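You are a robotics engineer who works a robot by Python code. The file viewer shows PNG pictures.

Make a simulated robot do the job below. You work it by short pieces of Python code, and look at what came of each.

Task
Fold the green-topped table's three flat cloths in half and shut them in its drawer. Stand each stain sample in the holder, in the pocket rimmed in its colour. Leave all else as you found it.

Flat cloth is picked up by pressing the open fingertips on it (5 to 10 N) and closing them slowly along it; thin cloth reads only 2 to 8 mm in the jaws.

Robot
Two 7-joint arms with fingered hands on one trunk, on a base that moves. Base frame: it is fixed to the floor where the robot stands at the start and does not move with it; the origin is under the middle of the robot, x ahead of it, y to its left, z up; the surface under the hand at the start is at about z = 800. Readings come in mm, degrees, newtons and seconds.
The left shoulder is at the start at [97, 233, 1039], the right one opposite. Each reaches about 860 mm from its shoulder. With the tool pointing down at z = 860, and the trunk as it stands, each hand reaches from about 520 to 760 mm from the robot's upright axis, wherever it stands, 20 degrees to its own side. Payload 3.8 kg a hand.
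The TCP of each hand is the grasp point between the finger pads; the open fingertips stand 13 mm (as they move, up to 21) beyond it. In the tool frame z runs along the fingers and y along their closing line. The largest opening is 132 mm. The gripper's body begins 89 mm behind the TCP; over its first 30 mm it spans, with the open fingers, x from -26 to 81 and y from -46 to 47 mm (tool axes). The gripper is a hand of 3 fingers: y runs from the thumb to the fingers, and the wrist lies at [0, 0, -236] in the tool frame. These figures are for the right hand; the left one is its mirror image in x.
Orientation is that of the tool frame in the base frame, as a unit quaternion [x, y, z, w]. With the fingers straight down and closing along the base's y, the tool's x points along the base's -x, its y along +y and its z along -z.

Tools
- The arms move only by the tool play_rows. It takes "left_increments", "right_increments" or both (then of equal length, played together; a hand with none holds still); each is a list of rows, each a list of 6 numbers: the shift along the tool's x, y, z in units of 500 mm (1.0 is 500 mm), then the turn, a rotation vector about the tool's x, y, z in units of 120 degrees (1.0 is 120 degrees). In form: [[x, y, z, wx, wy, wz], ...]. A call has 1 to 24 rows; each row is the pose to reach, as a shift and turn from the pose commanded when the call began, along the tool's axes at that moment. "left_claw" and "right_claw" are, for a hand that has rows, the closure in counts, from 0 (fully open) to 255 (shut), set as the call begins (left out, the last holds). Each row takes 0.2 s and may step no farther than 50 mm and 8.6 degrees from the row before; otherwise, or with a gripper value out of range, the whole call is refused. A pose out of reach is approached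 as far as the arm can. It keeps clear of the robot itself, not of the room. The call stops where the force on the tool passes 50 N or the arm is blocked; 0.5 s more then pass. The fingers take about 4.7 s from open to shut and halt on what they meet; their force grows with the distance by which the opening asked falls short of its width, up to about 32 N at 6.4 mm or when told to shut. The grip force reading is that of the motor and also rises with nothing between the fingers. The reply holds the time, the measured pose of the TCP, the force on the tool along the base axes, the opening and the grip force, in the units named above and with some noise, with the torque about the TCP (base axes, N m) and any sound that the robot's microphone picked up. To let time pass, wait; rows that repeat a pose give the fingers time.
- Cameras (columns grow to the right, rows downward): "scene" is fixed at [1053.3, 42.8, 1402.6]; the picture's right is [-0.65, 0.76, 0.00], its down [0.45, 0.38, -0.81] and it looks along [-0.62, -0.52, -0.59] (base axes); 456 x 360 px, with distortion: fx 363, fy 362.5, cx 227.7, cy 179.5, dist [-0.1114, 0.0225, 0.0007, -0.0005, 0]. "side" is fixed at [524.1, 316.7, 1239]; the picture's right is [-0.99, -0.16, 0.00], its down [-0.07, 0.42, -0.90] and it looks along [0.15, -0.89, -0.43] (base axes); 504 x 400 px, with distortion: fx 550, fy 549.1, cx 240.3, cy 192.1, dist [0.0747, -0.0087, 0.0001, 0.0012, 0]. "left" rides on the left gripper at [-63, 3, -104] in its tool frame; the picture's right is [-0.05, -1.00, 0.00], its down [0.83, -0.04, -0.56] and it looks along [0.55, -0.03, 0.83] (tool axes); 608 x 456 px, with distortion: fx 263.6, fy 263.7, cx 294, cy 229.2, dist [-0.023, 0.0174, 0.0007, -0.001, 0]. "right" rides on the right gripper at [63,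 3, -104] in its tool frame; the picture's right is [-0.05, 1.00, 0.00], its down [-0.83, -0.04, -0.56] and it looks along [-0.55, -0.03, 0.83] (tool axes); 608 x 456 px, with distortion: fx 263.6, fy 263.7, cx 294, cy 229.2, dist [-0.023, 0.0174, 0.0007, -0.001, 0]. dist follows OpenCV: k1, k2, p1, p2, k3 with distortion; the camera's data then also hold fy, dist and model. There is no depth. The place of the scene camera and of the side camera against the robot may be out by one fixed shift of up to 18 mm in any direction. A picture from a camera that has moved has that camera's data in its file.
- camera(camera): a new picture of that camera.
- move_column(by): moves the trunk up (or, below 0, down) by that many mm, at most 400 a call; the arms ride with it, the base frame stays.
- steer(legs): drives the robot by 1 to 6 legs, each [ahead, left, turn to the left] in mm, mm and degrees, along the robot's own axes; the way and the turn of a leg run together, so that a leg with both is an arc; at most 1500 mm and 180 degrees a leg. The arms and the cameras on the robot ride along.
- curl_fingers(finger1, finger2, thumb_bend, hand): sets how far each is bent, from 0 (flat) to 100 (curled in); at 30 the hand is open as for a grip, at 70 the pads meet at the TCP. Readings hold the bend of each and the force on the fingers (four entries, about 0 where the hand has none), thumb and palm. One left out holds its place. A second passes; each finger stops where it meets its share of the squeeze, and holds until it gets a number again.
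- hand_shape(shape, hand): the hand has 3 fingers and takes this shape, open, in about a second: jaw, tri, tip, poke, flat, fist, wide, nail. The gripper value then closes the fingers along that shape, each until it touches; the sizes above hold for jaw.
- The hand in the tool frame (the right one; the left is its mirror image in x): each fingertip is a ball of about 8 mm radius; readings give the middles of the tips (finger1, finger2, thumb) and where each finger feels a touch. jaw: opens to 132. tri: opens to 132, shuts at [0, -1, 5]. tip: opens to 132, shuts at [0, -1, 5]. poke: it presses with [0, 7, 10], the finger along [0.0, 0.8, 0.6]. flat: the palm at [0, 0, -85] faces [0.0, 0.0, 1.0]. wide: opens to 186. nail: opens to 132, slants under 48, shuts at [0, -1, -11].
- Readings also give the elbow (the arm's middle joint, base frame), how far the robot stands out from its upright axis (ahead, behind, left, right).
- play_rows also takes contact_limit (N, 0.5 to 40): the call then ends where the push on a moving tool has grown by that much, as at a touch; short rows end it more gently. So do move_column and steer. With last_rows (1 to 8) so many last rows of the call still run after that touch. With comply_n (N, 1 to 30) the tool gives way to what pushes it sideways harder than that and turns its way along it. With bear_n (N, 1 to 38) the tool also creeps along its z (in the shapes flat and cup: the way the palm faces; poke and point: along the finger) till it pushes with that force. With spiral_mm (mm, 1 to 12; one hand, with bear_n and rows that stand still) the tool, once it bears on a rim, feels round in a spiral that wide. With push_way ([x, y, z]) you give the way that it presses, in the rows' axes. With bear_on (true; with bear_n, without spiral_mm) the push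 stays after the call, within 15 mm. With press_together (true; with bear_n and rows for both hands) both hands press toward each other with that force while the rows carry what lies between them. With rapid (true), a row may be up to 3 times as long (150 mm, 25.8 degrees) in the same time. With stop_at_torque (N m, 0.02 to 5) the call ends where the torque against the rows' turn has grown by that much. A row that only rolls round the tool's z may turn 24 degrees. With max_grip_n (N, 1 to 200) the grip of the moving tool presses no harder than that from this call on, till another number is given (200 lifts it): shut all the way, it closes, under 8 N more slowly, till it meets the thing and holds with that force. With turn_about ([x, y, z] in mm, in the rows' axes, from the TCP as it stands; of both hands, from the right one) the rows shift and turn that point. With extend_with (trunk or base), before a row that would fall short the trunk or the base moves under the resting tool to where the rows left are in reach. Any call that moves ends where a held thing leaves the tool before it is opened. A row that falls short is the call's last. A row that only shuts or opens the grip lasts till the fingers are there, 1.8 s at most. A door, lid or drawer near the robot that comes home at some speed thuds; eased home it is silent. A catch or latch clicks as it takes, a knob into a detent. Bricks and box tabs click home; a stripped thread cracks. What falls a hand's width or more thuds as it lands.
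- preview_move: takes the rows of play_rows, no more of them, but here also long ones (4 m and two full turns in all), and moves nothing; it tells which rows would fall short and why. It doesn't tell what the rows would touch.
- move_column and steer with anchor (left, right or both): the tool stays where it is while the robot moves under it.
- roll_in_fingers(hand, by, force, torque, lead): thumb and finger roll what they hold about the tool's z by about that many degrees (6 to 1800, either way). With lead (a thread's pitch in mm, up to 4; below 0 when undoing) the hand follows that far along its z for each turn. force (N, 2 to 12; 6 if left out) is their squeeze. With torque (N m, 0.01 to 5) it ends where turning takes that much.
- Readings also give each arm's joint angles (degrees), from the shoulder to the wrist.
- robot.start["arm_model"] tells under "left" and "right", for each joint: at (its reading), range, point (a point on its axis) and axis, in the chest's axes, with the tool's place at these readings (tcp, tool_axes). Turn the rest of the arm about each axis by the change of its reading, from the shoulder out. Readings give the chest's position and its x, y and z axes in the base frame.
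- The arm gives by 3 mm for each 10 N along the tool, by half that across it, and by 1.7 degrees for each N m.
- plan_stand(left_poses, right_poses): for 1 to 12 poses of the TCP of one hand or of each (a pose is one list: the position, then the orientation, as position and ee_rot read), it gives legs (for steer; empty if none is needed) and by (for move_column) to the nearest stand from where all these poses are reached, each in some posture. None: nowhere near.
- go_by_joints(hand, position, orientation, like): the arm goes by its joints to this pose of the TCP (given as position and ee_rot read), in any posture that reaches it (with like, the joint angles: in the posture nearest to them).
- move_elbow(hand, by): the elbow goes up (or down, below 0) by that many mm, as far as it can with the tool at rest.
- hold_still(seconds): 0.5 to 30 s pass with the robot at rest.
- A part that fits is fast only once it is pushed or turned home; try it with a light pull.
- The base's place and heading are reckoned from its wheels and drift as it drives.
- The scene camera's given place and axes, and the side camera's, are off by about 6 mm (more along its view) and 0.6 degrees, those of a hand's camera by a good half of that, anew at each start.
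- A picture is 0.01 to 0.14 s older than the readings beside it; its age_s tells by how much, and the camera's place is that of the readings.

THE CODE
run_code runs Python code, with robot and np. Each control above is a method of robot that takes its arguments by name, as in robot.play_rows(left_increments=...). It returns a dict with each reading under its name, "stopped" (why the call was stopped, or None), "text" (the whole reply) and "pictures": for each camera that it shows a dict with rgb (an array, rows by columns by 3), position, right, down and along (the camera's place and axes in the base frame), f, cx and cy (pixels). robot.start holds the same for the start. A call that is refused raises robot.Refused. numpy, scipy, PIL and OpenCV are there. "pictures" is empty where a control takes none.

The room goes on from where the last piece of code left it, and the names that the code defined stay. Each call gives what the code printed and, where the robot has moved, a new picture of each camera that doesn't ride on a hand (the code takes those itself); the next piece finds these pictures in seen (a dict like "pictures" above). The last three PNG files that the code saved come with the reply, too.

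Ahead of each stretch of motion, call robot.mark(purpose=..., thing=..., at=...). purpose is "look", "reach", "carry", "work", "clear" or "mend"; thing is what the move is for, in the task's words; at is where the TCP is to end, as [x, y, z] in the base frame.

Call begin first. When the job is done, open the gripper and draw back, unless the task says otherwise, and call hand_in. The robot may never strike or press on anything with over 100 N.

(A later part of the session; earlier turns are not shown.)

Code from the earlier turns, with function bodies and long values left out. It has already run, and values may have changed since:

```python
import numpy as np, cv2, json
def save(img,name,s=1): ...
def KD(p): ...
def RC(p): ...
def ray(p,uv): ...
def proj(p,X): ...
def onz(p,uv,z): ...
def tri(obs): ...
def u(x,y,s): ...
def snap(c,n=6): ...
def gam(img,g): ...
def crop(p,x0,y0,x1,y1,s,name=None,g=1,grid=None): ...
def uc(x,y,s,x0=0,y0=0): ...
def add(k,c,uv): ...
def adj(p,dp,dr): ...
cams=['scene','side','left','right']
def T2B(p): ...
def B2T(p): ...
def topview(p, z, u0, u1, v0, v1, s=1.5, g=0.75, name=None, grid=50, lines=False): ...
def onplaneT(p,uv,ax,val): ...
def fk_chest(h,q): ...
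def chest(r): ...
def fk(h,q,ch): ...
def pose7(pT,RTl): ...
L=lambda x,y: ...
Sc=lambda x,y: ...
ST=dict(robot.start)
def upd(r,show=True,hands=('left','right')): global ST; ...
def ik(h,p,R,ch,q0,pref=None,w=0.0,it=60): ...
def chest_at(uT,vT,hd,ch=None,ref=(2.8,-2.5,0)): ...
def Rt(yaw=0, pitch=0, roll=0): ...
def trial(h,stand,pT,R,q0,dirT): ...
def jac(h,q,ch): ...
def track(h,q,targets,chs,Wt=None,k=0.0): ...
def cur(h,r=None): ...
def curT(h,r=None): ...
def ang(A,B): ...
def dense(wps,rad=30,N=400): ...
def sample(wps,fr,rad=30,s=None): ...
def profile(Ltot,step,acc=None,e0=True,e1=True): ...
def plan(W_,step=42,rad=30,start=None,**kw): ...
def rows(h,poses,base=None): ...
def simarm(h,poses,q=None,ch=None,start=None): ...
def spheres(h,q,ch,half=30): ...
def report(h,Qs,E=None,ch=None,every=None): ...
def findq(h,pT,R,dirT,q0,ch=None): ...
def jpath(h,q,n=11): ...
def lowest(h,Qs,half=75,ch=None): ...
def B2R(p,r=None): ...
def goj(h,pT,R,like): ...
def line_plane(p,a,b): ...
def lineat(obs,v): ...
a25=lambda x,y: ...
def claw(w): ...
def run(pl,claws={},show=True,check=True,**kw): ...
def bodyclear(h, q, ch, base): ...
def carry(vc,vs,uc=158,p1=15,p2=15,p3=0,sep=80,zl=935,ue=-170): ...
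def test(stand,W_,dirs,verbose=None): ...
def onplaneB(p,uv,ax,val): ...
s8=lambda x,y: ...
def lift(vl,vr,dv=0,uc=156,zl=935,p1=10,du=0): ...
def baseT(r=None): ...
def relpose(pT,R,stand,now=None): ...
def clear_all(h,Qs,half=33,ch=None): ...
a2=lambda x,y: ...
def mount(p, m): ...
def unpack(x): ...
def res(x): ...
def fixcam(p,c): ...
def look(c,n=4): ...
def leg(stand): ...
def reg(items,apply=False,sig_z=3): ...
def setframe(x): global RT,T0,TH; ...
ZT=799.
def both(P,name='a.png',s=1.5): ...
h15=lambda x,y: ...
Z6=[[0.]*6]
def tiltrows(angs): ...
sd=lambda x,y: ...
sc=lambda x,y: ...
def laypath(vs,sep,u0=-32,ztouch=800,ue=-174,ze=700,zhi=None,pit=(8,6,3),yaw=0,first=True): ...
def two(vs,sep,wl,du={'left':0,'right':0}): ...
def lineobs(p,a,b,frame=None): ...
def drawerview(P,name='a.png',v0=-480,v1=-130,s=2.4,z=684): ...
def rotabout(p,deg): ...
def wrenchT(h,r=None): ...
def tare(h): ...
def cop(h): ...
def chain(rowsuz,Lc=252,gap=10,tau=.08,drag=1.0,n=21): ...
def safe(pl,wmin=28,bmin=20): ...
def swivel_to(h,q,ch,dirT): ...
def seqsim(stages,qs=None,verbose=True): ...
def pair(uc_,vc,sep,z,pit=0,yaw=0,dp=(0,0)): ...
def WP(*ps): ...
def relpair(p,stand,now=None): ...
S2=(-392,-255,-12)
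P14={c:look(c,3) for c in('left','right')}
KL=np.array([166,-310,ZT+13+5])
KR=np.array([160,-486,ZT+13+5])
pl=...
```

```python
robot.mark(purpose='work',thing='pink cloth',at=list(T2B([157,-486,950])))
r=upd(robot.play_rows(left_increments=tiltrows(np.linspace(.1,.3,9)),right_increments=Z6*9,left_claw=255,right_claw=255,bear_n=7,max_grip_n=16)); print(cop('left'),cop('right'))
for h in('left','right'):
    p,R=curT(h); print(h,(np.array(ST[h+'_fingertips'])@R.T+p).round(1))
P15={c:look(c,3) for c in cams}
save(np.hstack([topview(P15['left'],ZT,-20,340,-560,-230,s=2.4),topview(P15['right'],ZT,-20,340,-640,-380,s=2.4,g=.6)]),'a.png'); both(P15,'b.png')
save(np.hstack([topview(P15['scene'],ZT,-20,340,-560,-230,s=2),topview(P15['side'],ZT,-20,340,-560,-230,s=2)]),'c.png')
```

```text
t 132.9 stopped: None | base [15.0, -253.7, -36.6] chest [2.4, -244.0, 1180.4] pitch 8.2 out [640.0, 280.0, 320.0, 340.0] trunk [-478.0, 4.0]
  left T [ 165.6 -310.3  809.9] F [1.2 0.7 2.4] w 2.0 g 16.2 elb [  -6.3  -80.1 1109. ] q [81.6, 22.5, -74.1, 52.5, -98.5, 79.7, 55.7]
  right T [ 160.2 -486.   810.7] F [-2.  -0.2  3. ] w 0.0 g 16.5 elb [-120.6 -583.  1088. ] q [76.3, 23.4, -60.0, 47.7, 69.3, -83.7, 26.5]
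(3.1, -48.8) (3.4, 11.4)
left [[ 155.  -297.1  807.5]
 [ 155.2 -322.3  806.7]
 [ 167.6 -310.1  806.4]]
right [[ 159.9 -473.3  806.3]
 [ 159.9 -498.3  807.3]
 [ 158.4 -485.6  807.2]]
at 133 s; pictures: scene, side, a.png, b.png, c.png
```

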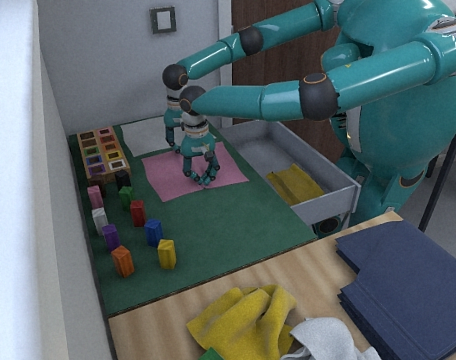

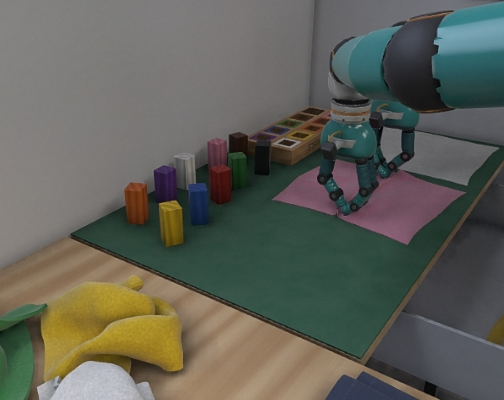

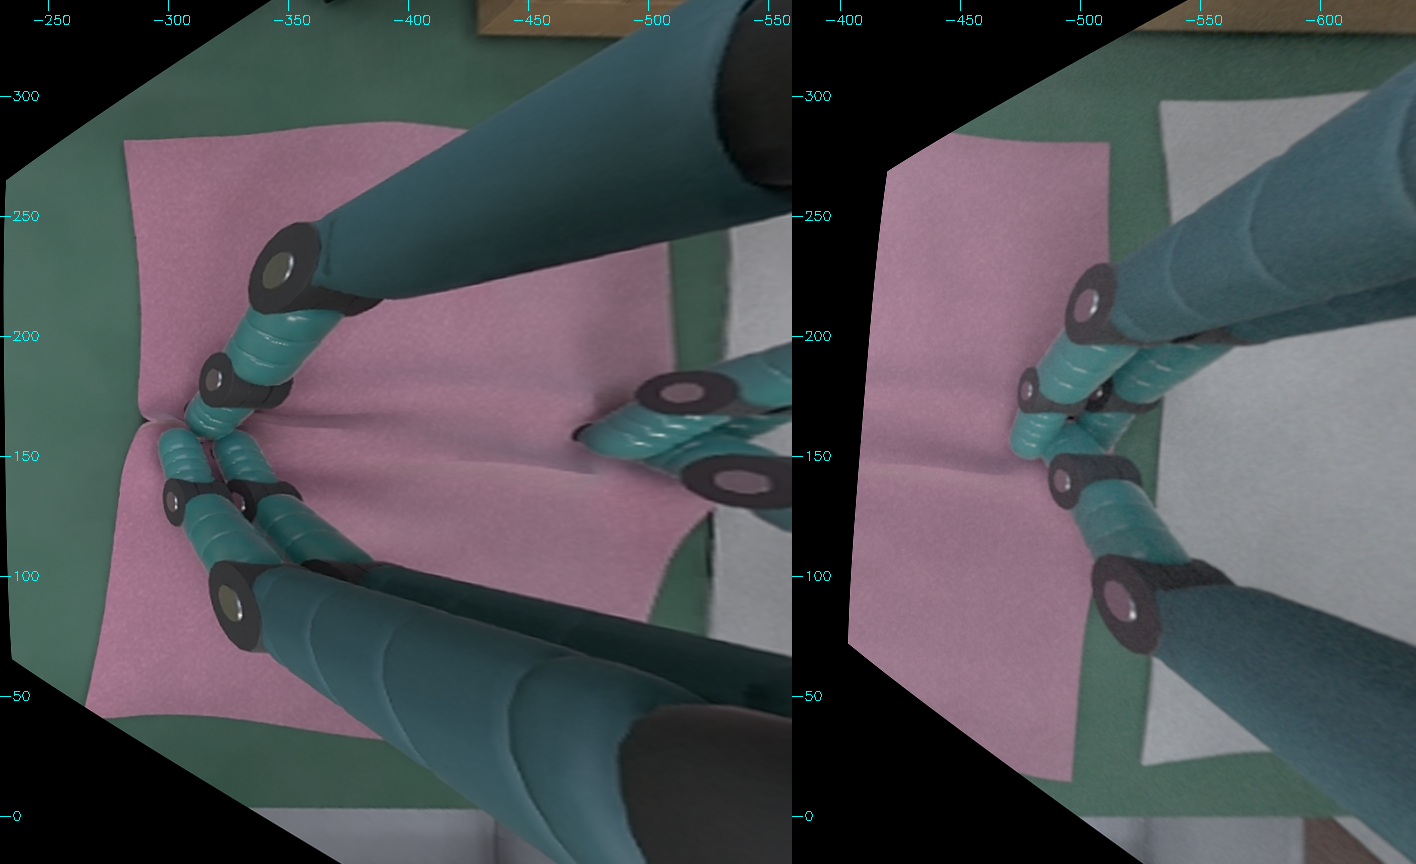

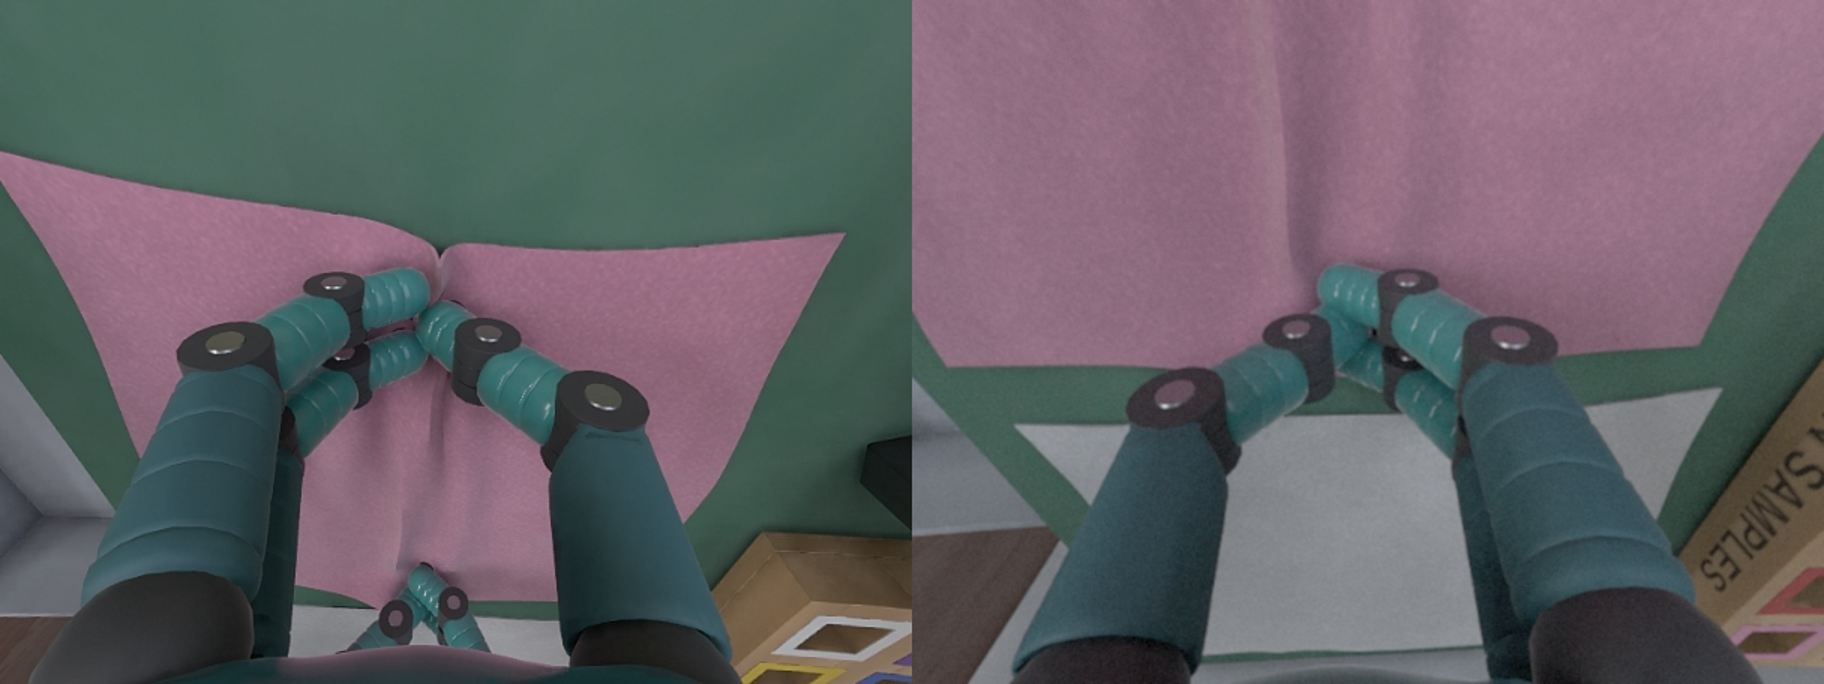

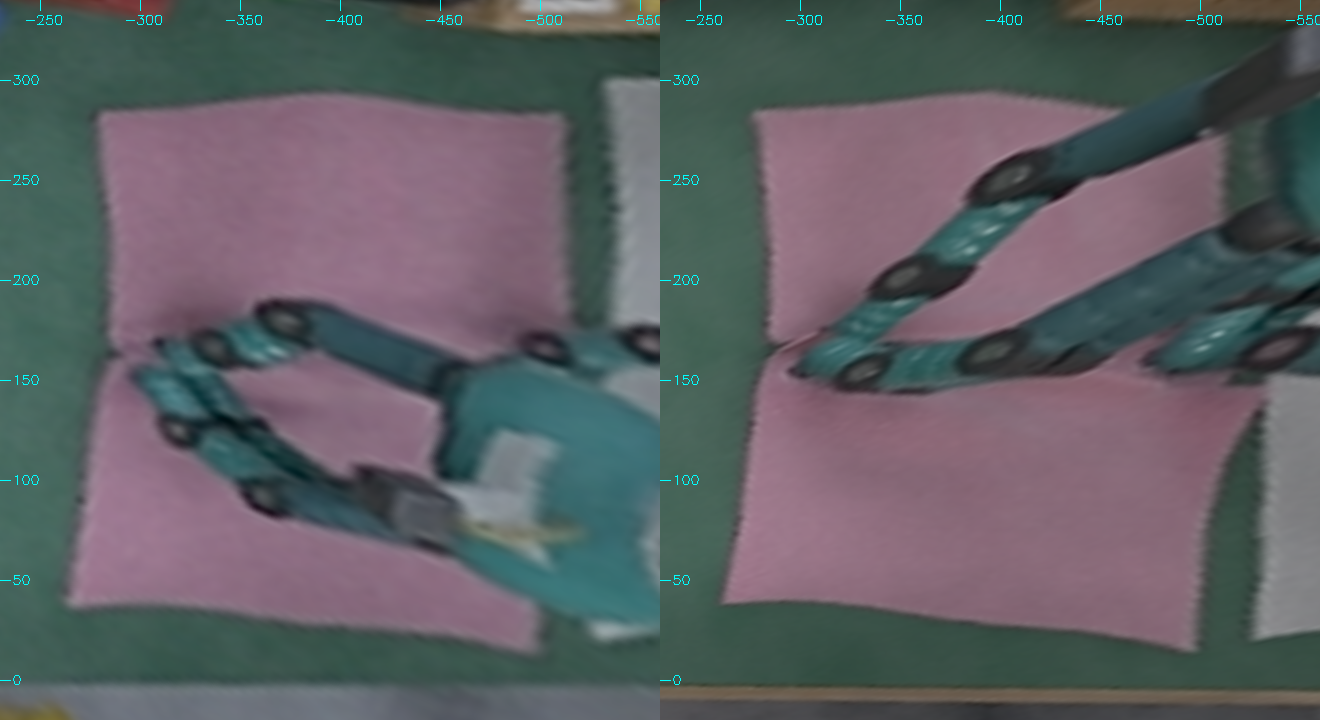

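```python
P={c:look(c) for c in('left','right','side','scene')}
both(P,'a.png')
save(np.hstack([gam(P['side']['rgb'],.8)]),'b.png',2.2)
save(np.hstack([topview(P['left'],800,-20,330,-560,-240,s=2.2),topview(P['right'],800,-20,330,-560,-240,s=2.2,g=.6)]),'c.png')
r=robot.camera(camera='right'); print(r['text'][:3000])
```

```text
taken
at 133 s; pictures: a.png, b.png, c.png
```

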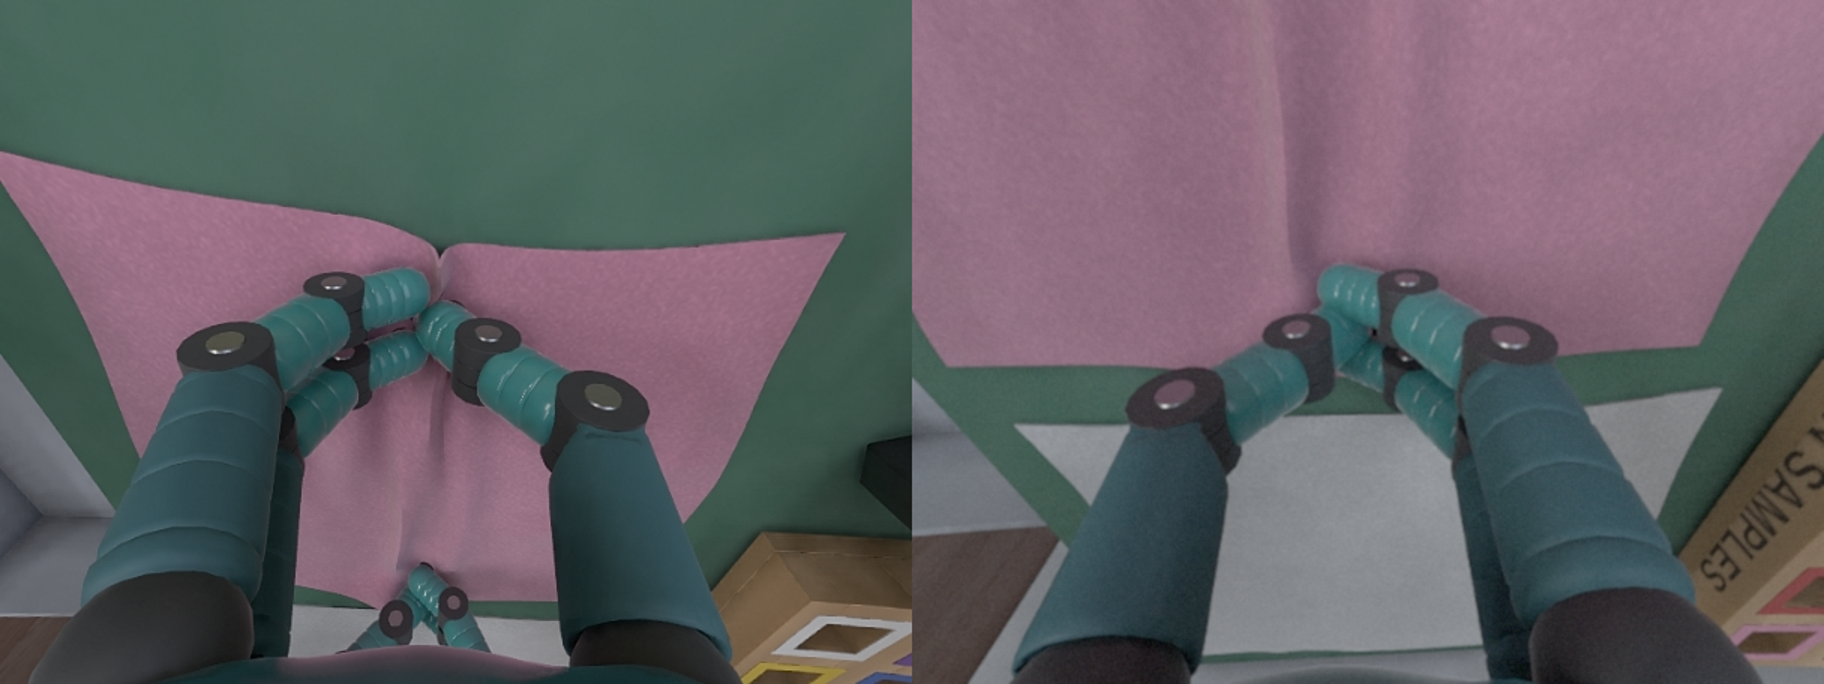

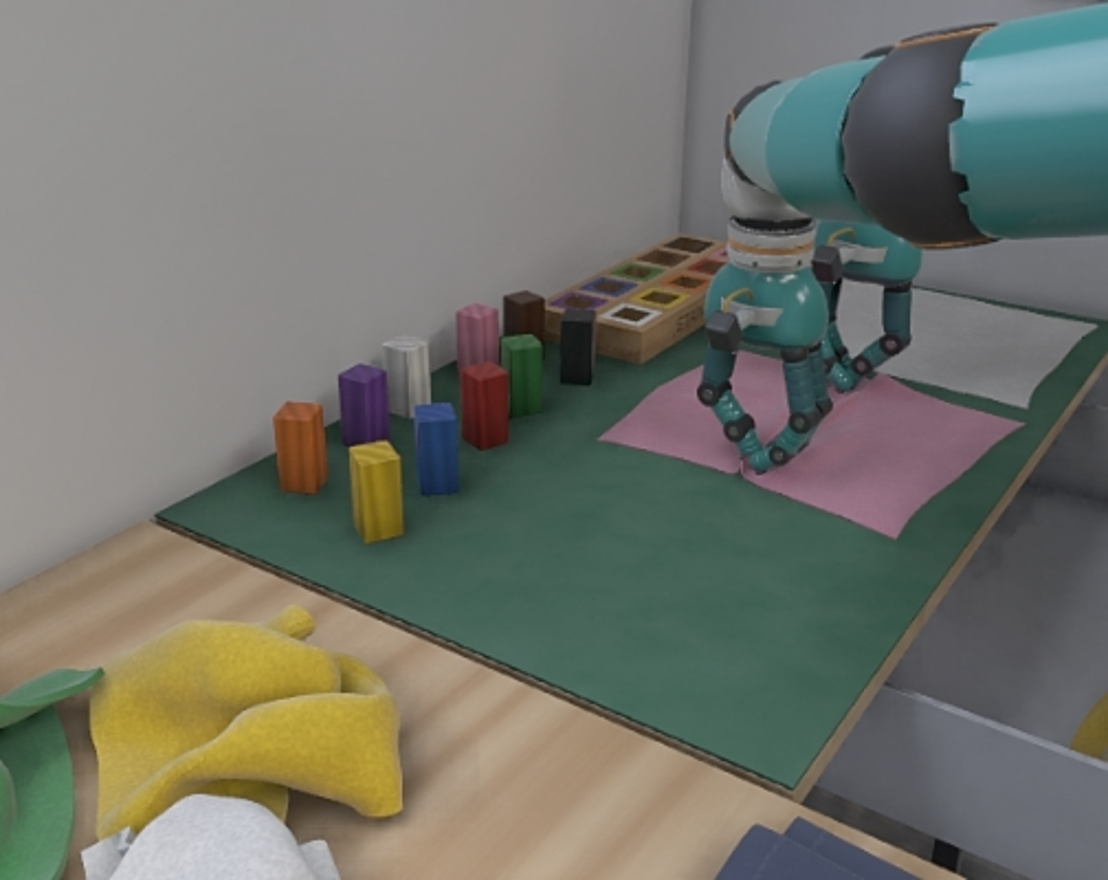

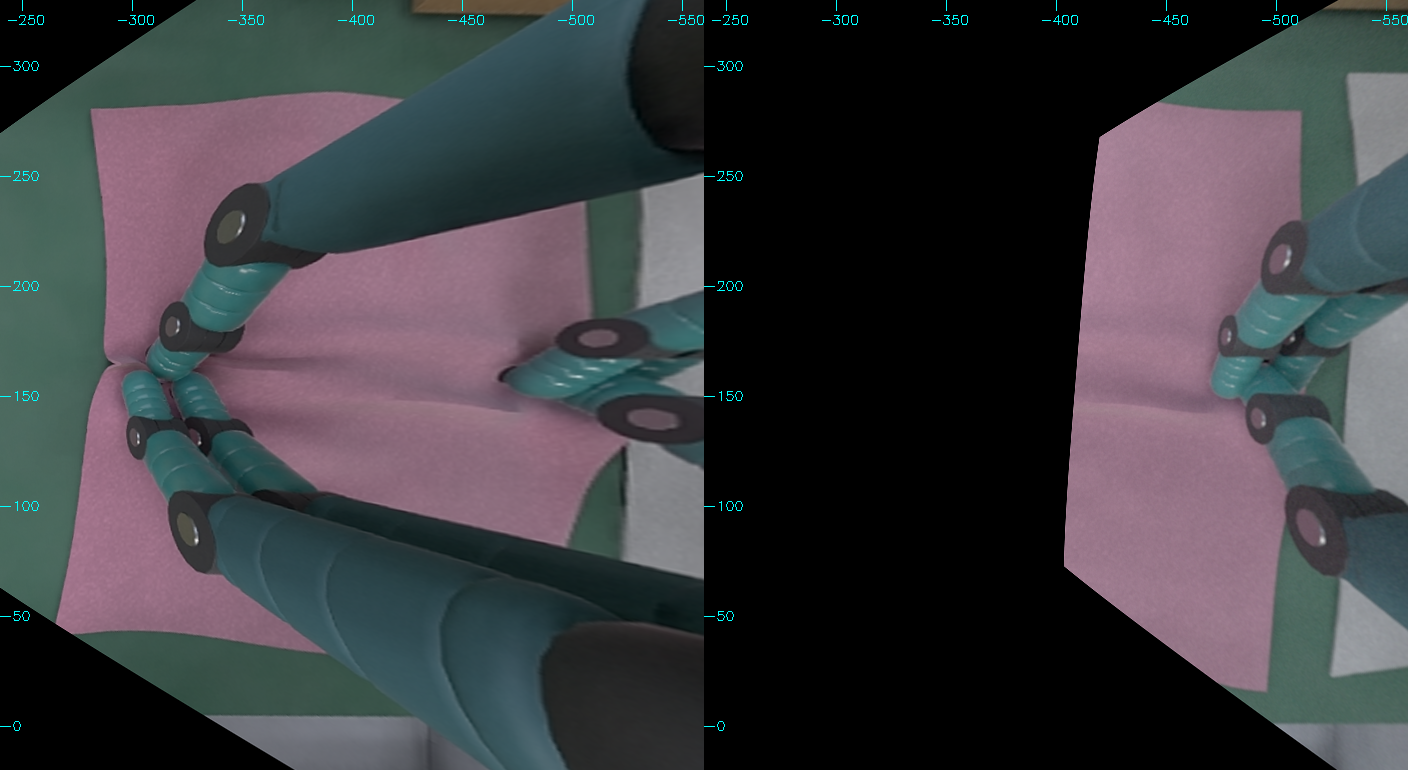

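```python
p,R=curT('right')
robot.mark(purpose='mend',thing='pink cloth',at=list(T2B(p+[0,0,18])))
pl=plan({'right':[(p+[0,0,18],R)]},step=10)
r=run(pl,check=False)
P={c:look(c) for c in('left','right','side')}
both(P,'a.png')
crop(P['side'],300,130,480,240,6,'b.png',g=.8)
```

```text
t 134.2 stopped: stopped in row 3 (right hand): the held thing left the tool; the commanded pose is now the measured one | base [15.0, -253.7, -36.6] chest [2.7, -244.3, 1180.5] pitch 8.1 out [640.0, 280.0, 320.0, 340.0] trunk [-478.0, 4.0]
  right T [ 160.7 -485.6  825.4] F [-0.7 -0.6 -0.4] w 0.0 g 15.8 elb [-120.5 -588.2 1094.1] q [77.0, 24.4, -59.4, 49.6, 69.5, -85.3, 27.5]
at 141 s; pictures: scene, side, a.png, b.png
```

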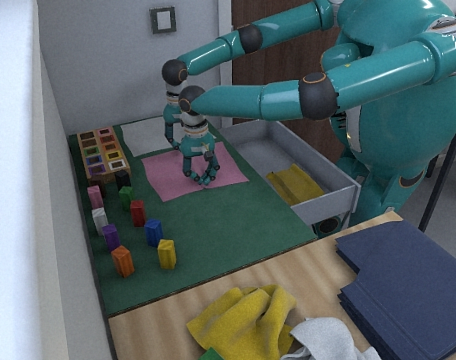

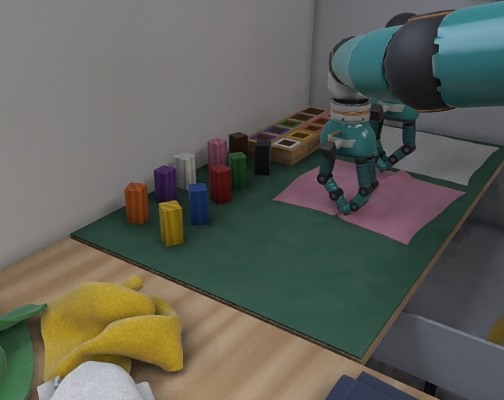

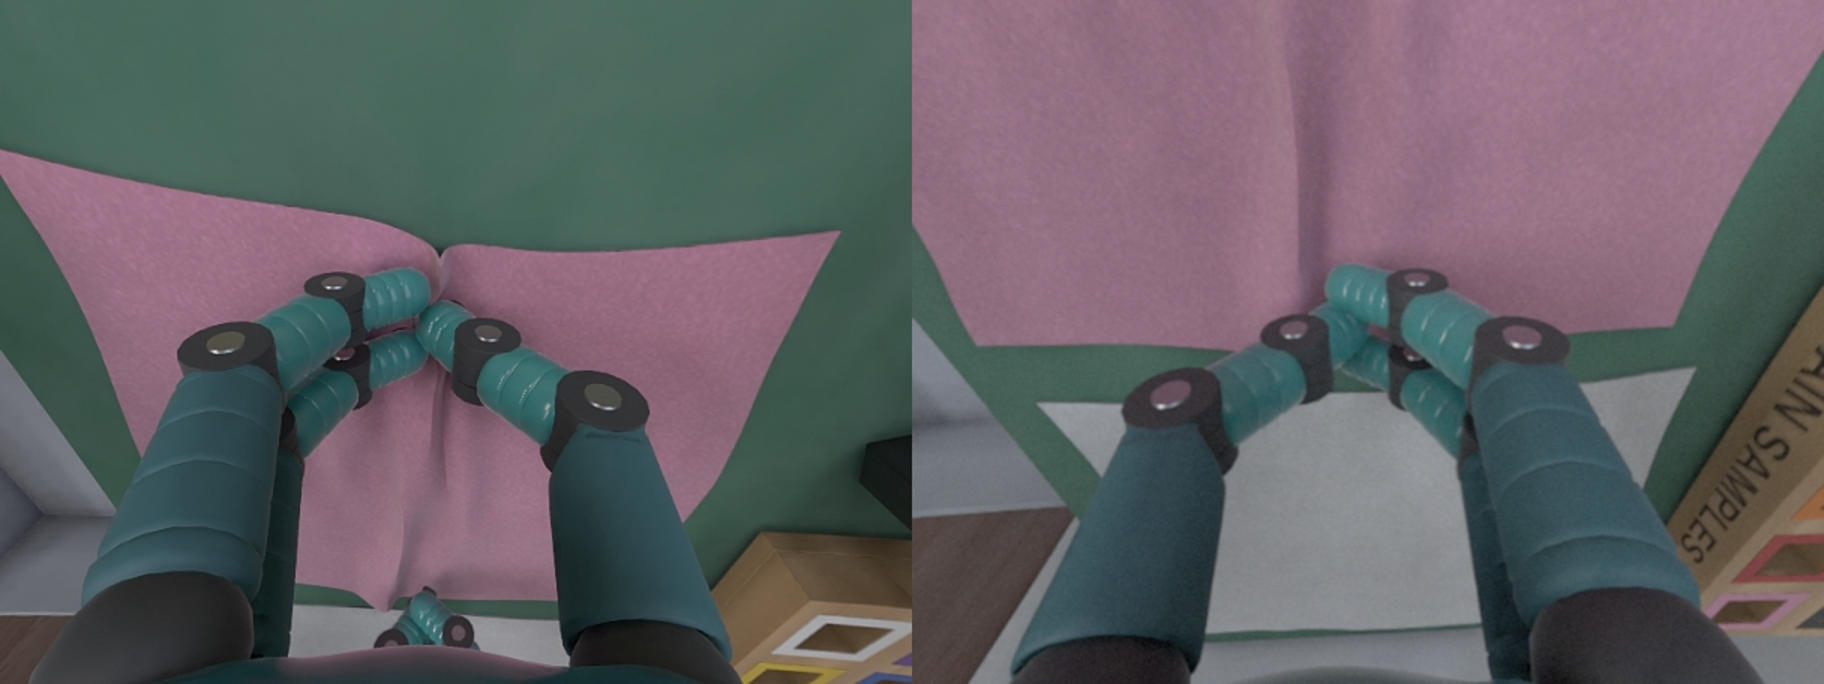

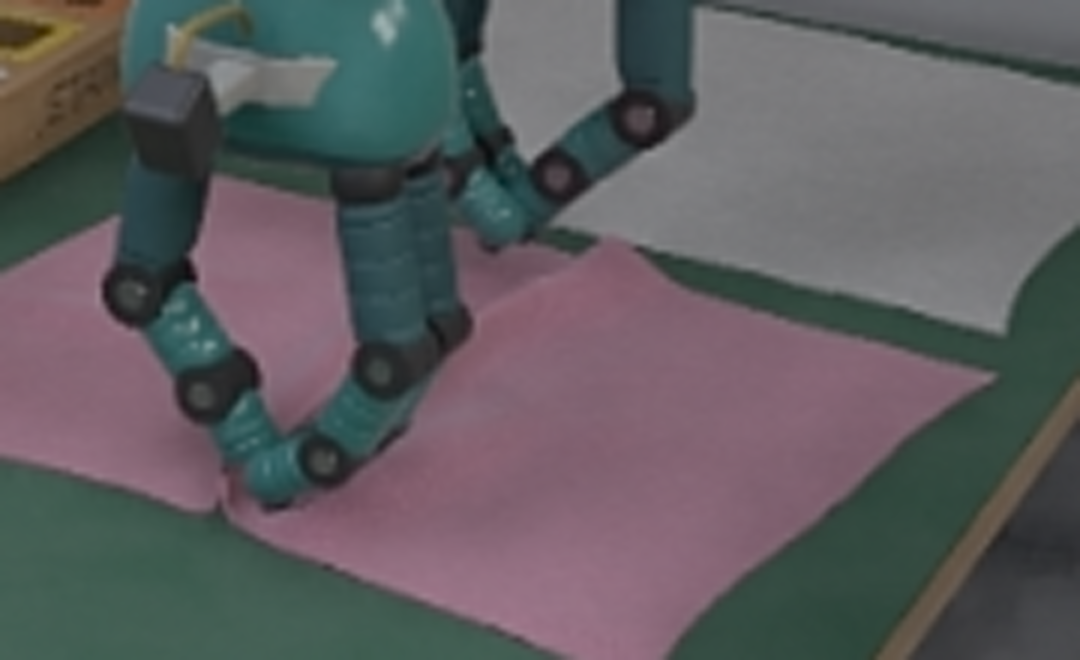

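```python
a=crop(P['left'],200,350,360,440,6,g=.7,grid=10)
b=crop(P['side'],360,150,440,195,12,g=.7,grid=10)
save(np.vstack([a,b]),'a.png')
save(np.hstack([topview(P['left'],800,-20,330,-560,-240,s=2.2),topview(P['right'],800,-20,330,-560,-240,s=2.2,g=.6)]),'c.png')
```

```text
at 141 s; pictures: a.png, c.png
```

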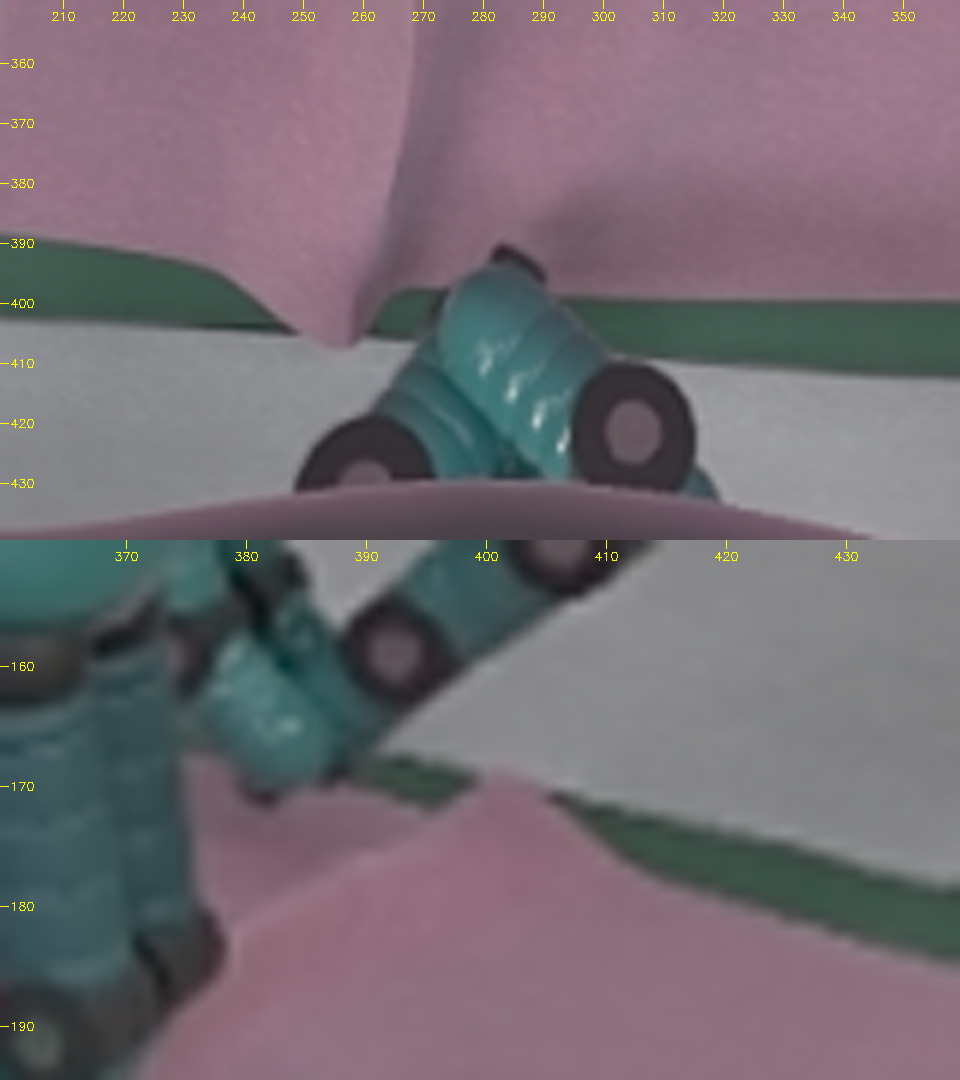

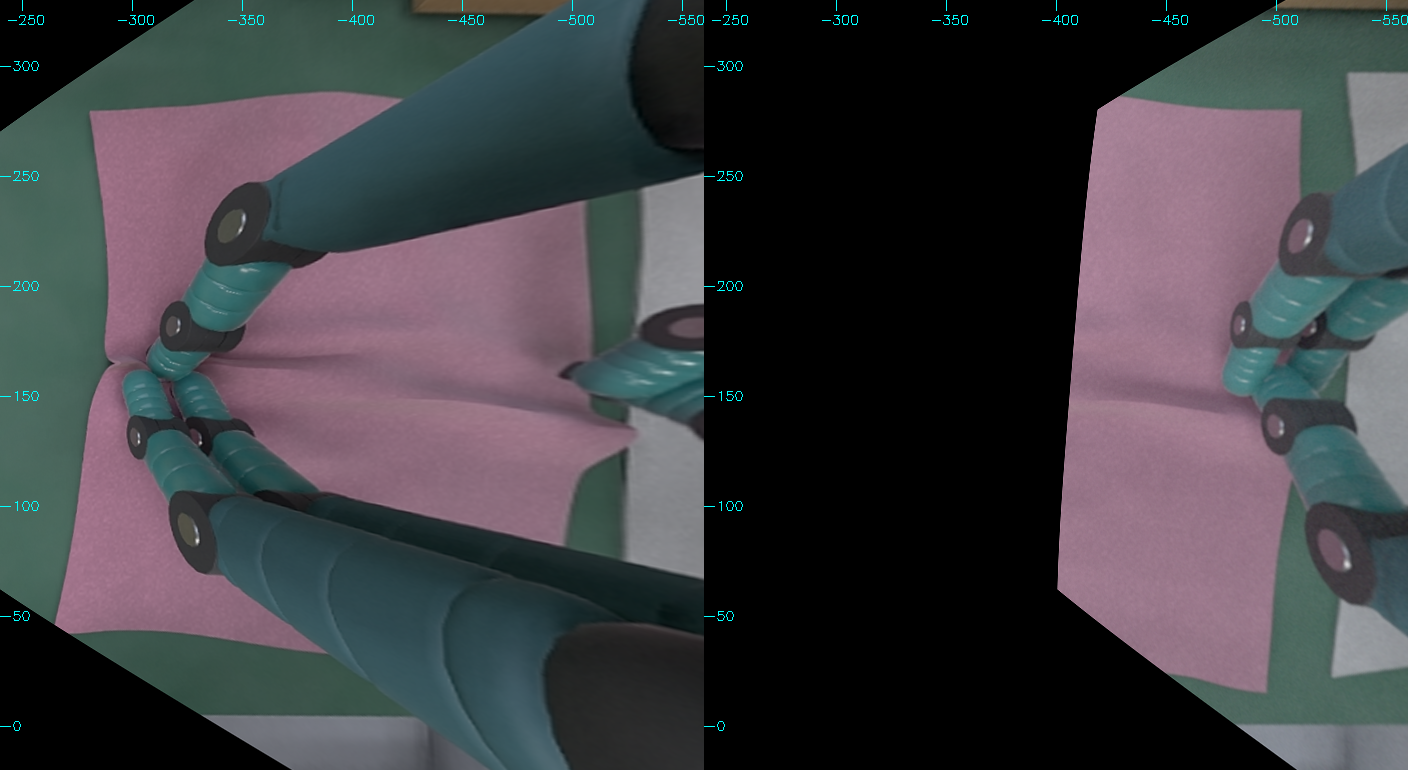

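```python
print(Z6)
Rr=Rt(-2.5,1.2)
robot.mark(purpose='mend',thing='pink cloth',at=list(T2B([148.7,-485,811])))
pl=plan({'right':[([155,-485,830],Rr),([148.7,-485,828],Rr)]},step=3.2,rad=4)
print(len(pl['right']))
r=run(pl,{'right':30},check=False)
pl=plan({'right':[([148.7,-485,815],Rr)]},step=8)
r=run(pl,{'right':30},check=False); tare('right')
r=robot.play_rows(right_increments=[Z6]*5,bear_n=6.5); upd(r,True,['right']); print(cop('right'), r['right_fingertips'])
P={c:look(c) for c in('left','right')}
both(P,'a.png')
```

```text
[[0.0, 0.0, 0.0, 0.0, 0.0, 0.0]]
6
t 143.4 stopped: None | base [15.0, -253.7, -36.6] chest [2.6, -244.3, 1180.6] pitch 8.1 out [640.0, 280.0, 320.0, 360.0] trunk [-478.0, 4.0]
  right T [ 148.5 -485.   826.3] F [-0.7 -0.2 -0.2] w 29.2 g 0.0 elb [-129.  -605.3 1089.2] q [75.0, 27.3, -59.0, 57.0, 69.0, -85.9, 31.5]
t 144.3 stopped: None | base [15.0, -253.7, -36.6] chest [2.6, -244.3, 1180.6] pitch 8.1 out [640.0, 280.0, 320.0, 360.0] trunk [-478.0, 4.0]
  right T [ 148.9 -485.1  815.4] F [-0.6 -0.5 -0.2] w 29.2 g 0.0 elb [-129.8 -603.8 1084. ] q [74.2, 26.8, -59.4, 56.3, 68.1, -84.6, 31.5]
Traceback (most recent call last):
  File "code73", line 9, in <module>
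    r=robot.play_rows(right_increments=[Z6]*5,bear_n=6.5); upd(r,True,['right']); print(cop('right'), r['right_fingertips'])
Refused: a row must be a list of 6 entries
at 144 s; pictures: scene, side
```

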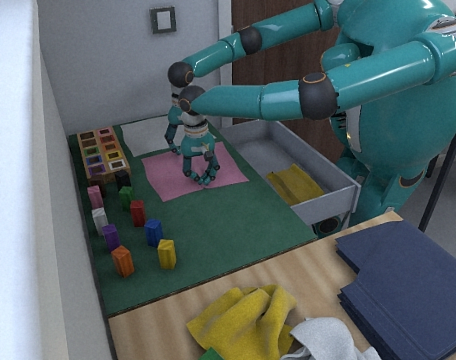

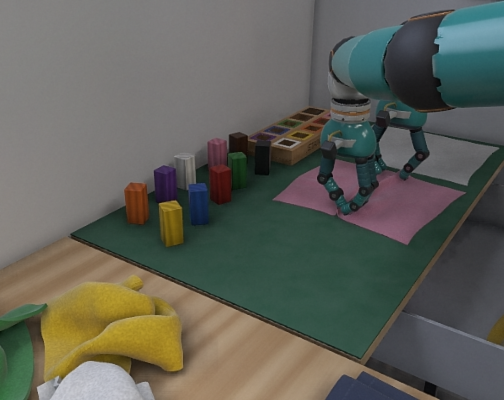

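```python
r=robot.play_rows(right_increments=Z6*5,bear_n=6.5); upd(r,True,['right']); print(cop('right'), r['right_fingertips'])
print([ (k,r[k]) for k in r if k.startswith('right') and ('feel' in k or 'force' in k or 'bend' in k)])
P={c:look(c) for c in('left','right')}
both(P,'a.png')
```

```text
t 145.5 stopped: None | base [15.0, -253.7, -36.6] chest [2.0, -243.8, 1180.7] pitch 8.1 out [640.0, 280.0, 320.0, 360.0] trunk [-478.0, 4.0]
  right T [ 148.7 -484.9  812.3] F [-1.7 -1.6  7.9] w 30.0 g 0.0 elb [-128.8 -601.2 1083.1] q [74.2, 26.2, -59.4, 55.2, 68.1, -84.4, 30.8]
(8.1, -25.8) [[12.0, 22.4, 5.2], [-12.2, 22.6, 5.1], [0.2, -24.4, 3.9]]
[('right_wrist_force', [-2.2, -0.8, 7.9]), ('right_mean force', [-1.71, -0.49, 4.67]), ('right_grasp_force', 0.0), ('right_bend', [61.0, 61.0, 61.0]), ('right_finger forces', [0.0, 0.0, 0.0, 0.0, 0.0, 0.0])]
at 146 s; pictures: scene, side, a.png
```

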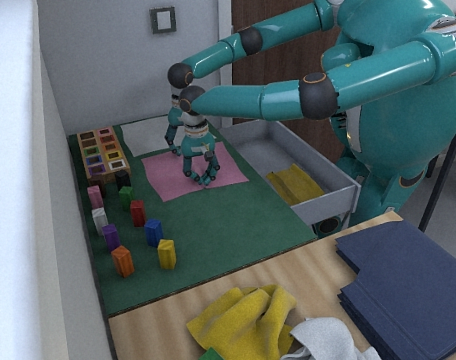

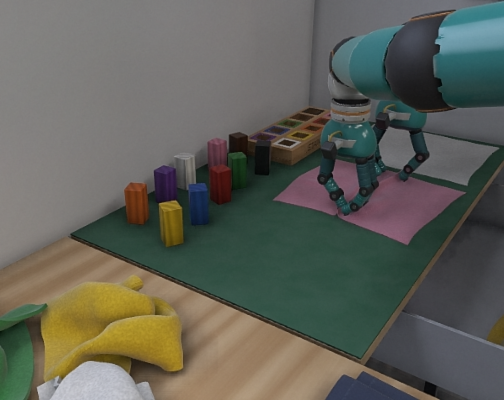

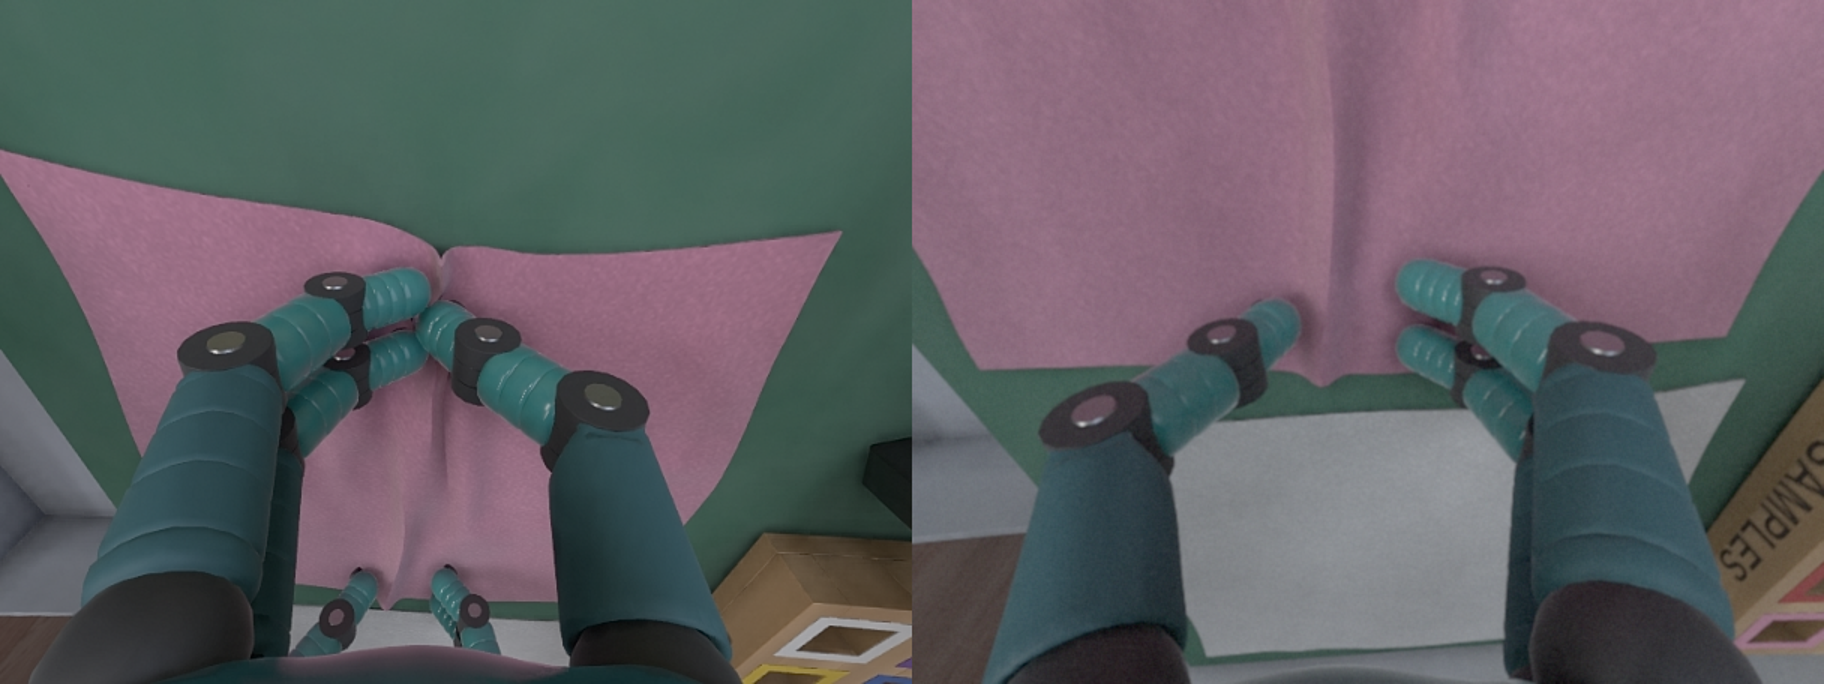

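```python
r=robot.play_rows(right_increments=tiltrows([-.4,-.8,-.8,-.8]),bear_n=7); upd(r,True,['right']); print(cop('right'), r['right_fingertips'])
p,R=curT('right'); print(np.degrees(np.arcsin(R[0,2])), np.degrees(np.arcsin(R[1,2])))
```

```text
t 146.5 stopped: None | base [15.0, -253.7, -36.6] chest [2.3, -244.0, 1180.6] pitch 8.1 out [640.0, 280.0, 320.0, 360.0] trunk [-478.0, 4.0]
  right T [ 148.5 -485.   812. ] F [-1.1 -1.2  6. ] w 30.0 g 0.0 elb [-127.8 -598.4 1082.9] q [74.5, 25.8, -59.4, 54.2, 68.3, -84.8, 30.5]
(6.2, -18.7) [[12.0, 22.4, 5.2], [-12.2, 22.6, 5.1], [0.2, -24.4, 3.9]]
0.6033249852361737 -0.13001562367096745
at 147 s; pictures: scene, side
```

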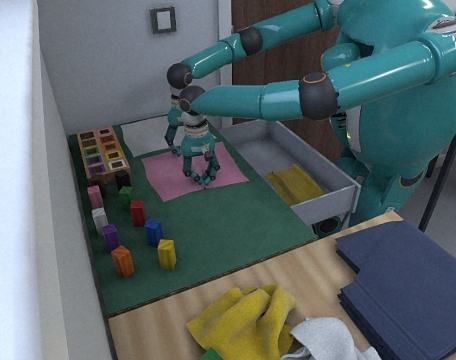

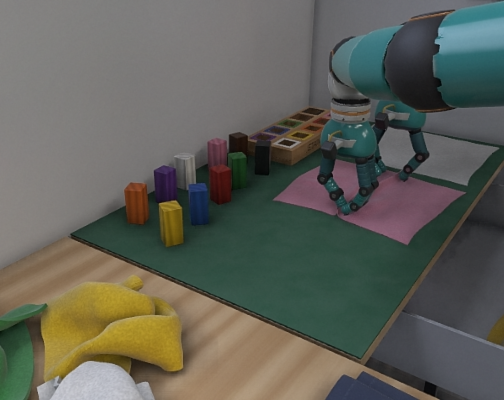

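```python
r=robot.play_rows(right_increments=tiltrows([-.4,-.8,-.8,-.8]),bear_n=7.5); upd(r,True,['right']); c_=cop('right'); print(c_)
p,R=curT('right'); print(np.degrees(np.arcsin(R[0,2])), np.degrees(np.arcsin(R[1,2])))
if abs(c_[1]+3)<11:
    r=robot.play_rows(right_increments=Z6*9,right_claw=255,bear_n=7.5,max_grip_n=16); upd(r,True,['right']); print(cop('right'), r['right_fingertips'])
P={c:look(c) for c in('left','right')}
both(P,'a.png')
save(np.hstack([topview(P['left'],800,-20,330,-560,-240,s=2.2),topview(P['right'],800,-20,330,-560,-240,s=2.2,g=.6)]),'c.png')
```

```text
t 147.5 stopped: None | base [15.0, -253.7, -36.6] chest [2.1, -243.8, 1180.6] pitch 8.1 out [640.0, 280.0, 320.0, 350.0] trunk [-478.0, 4.0]
  right T [ 149.2 -485.1  812. ] F [-1.5 -0.9  7.3] w 29.2 g 0.0 elb [-125.5 -593.8 1085. ] q [74.9, 25.0, -59.3, 52.2, 68.8, -85.2, 29.3]
(7.5, -18.3)
-0.0950608961414599 0.06391167631551291
at 148 s; pictures: scene, side, a.png, c.png
```

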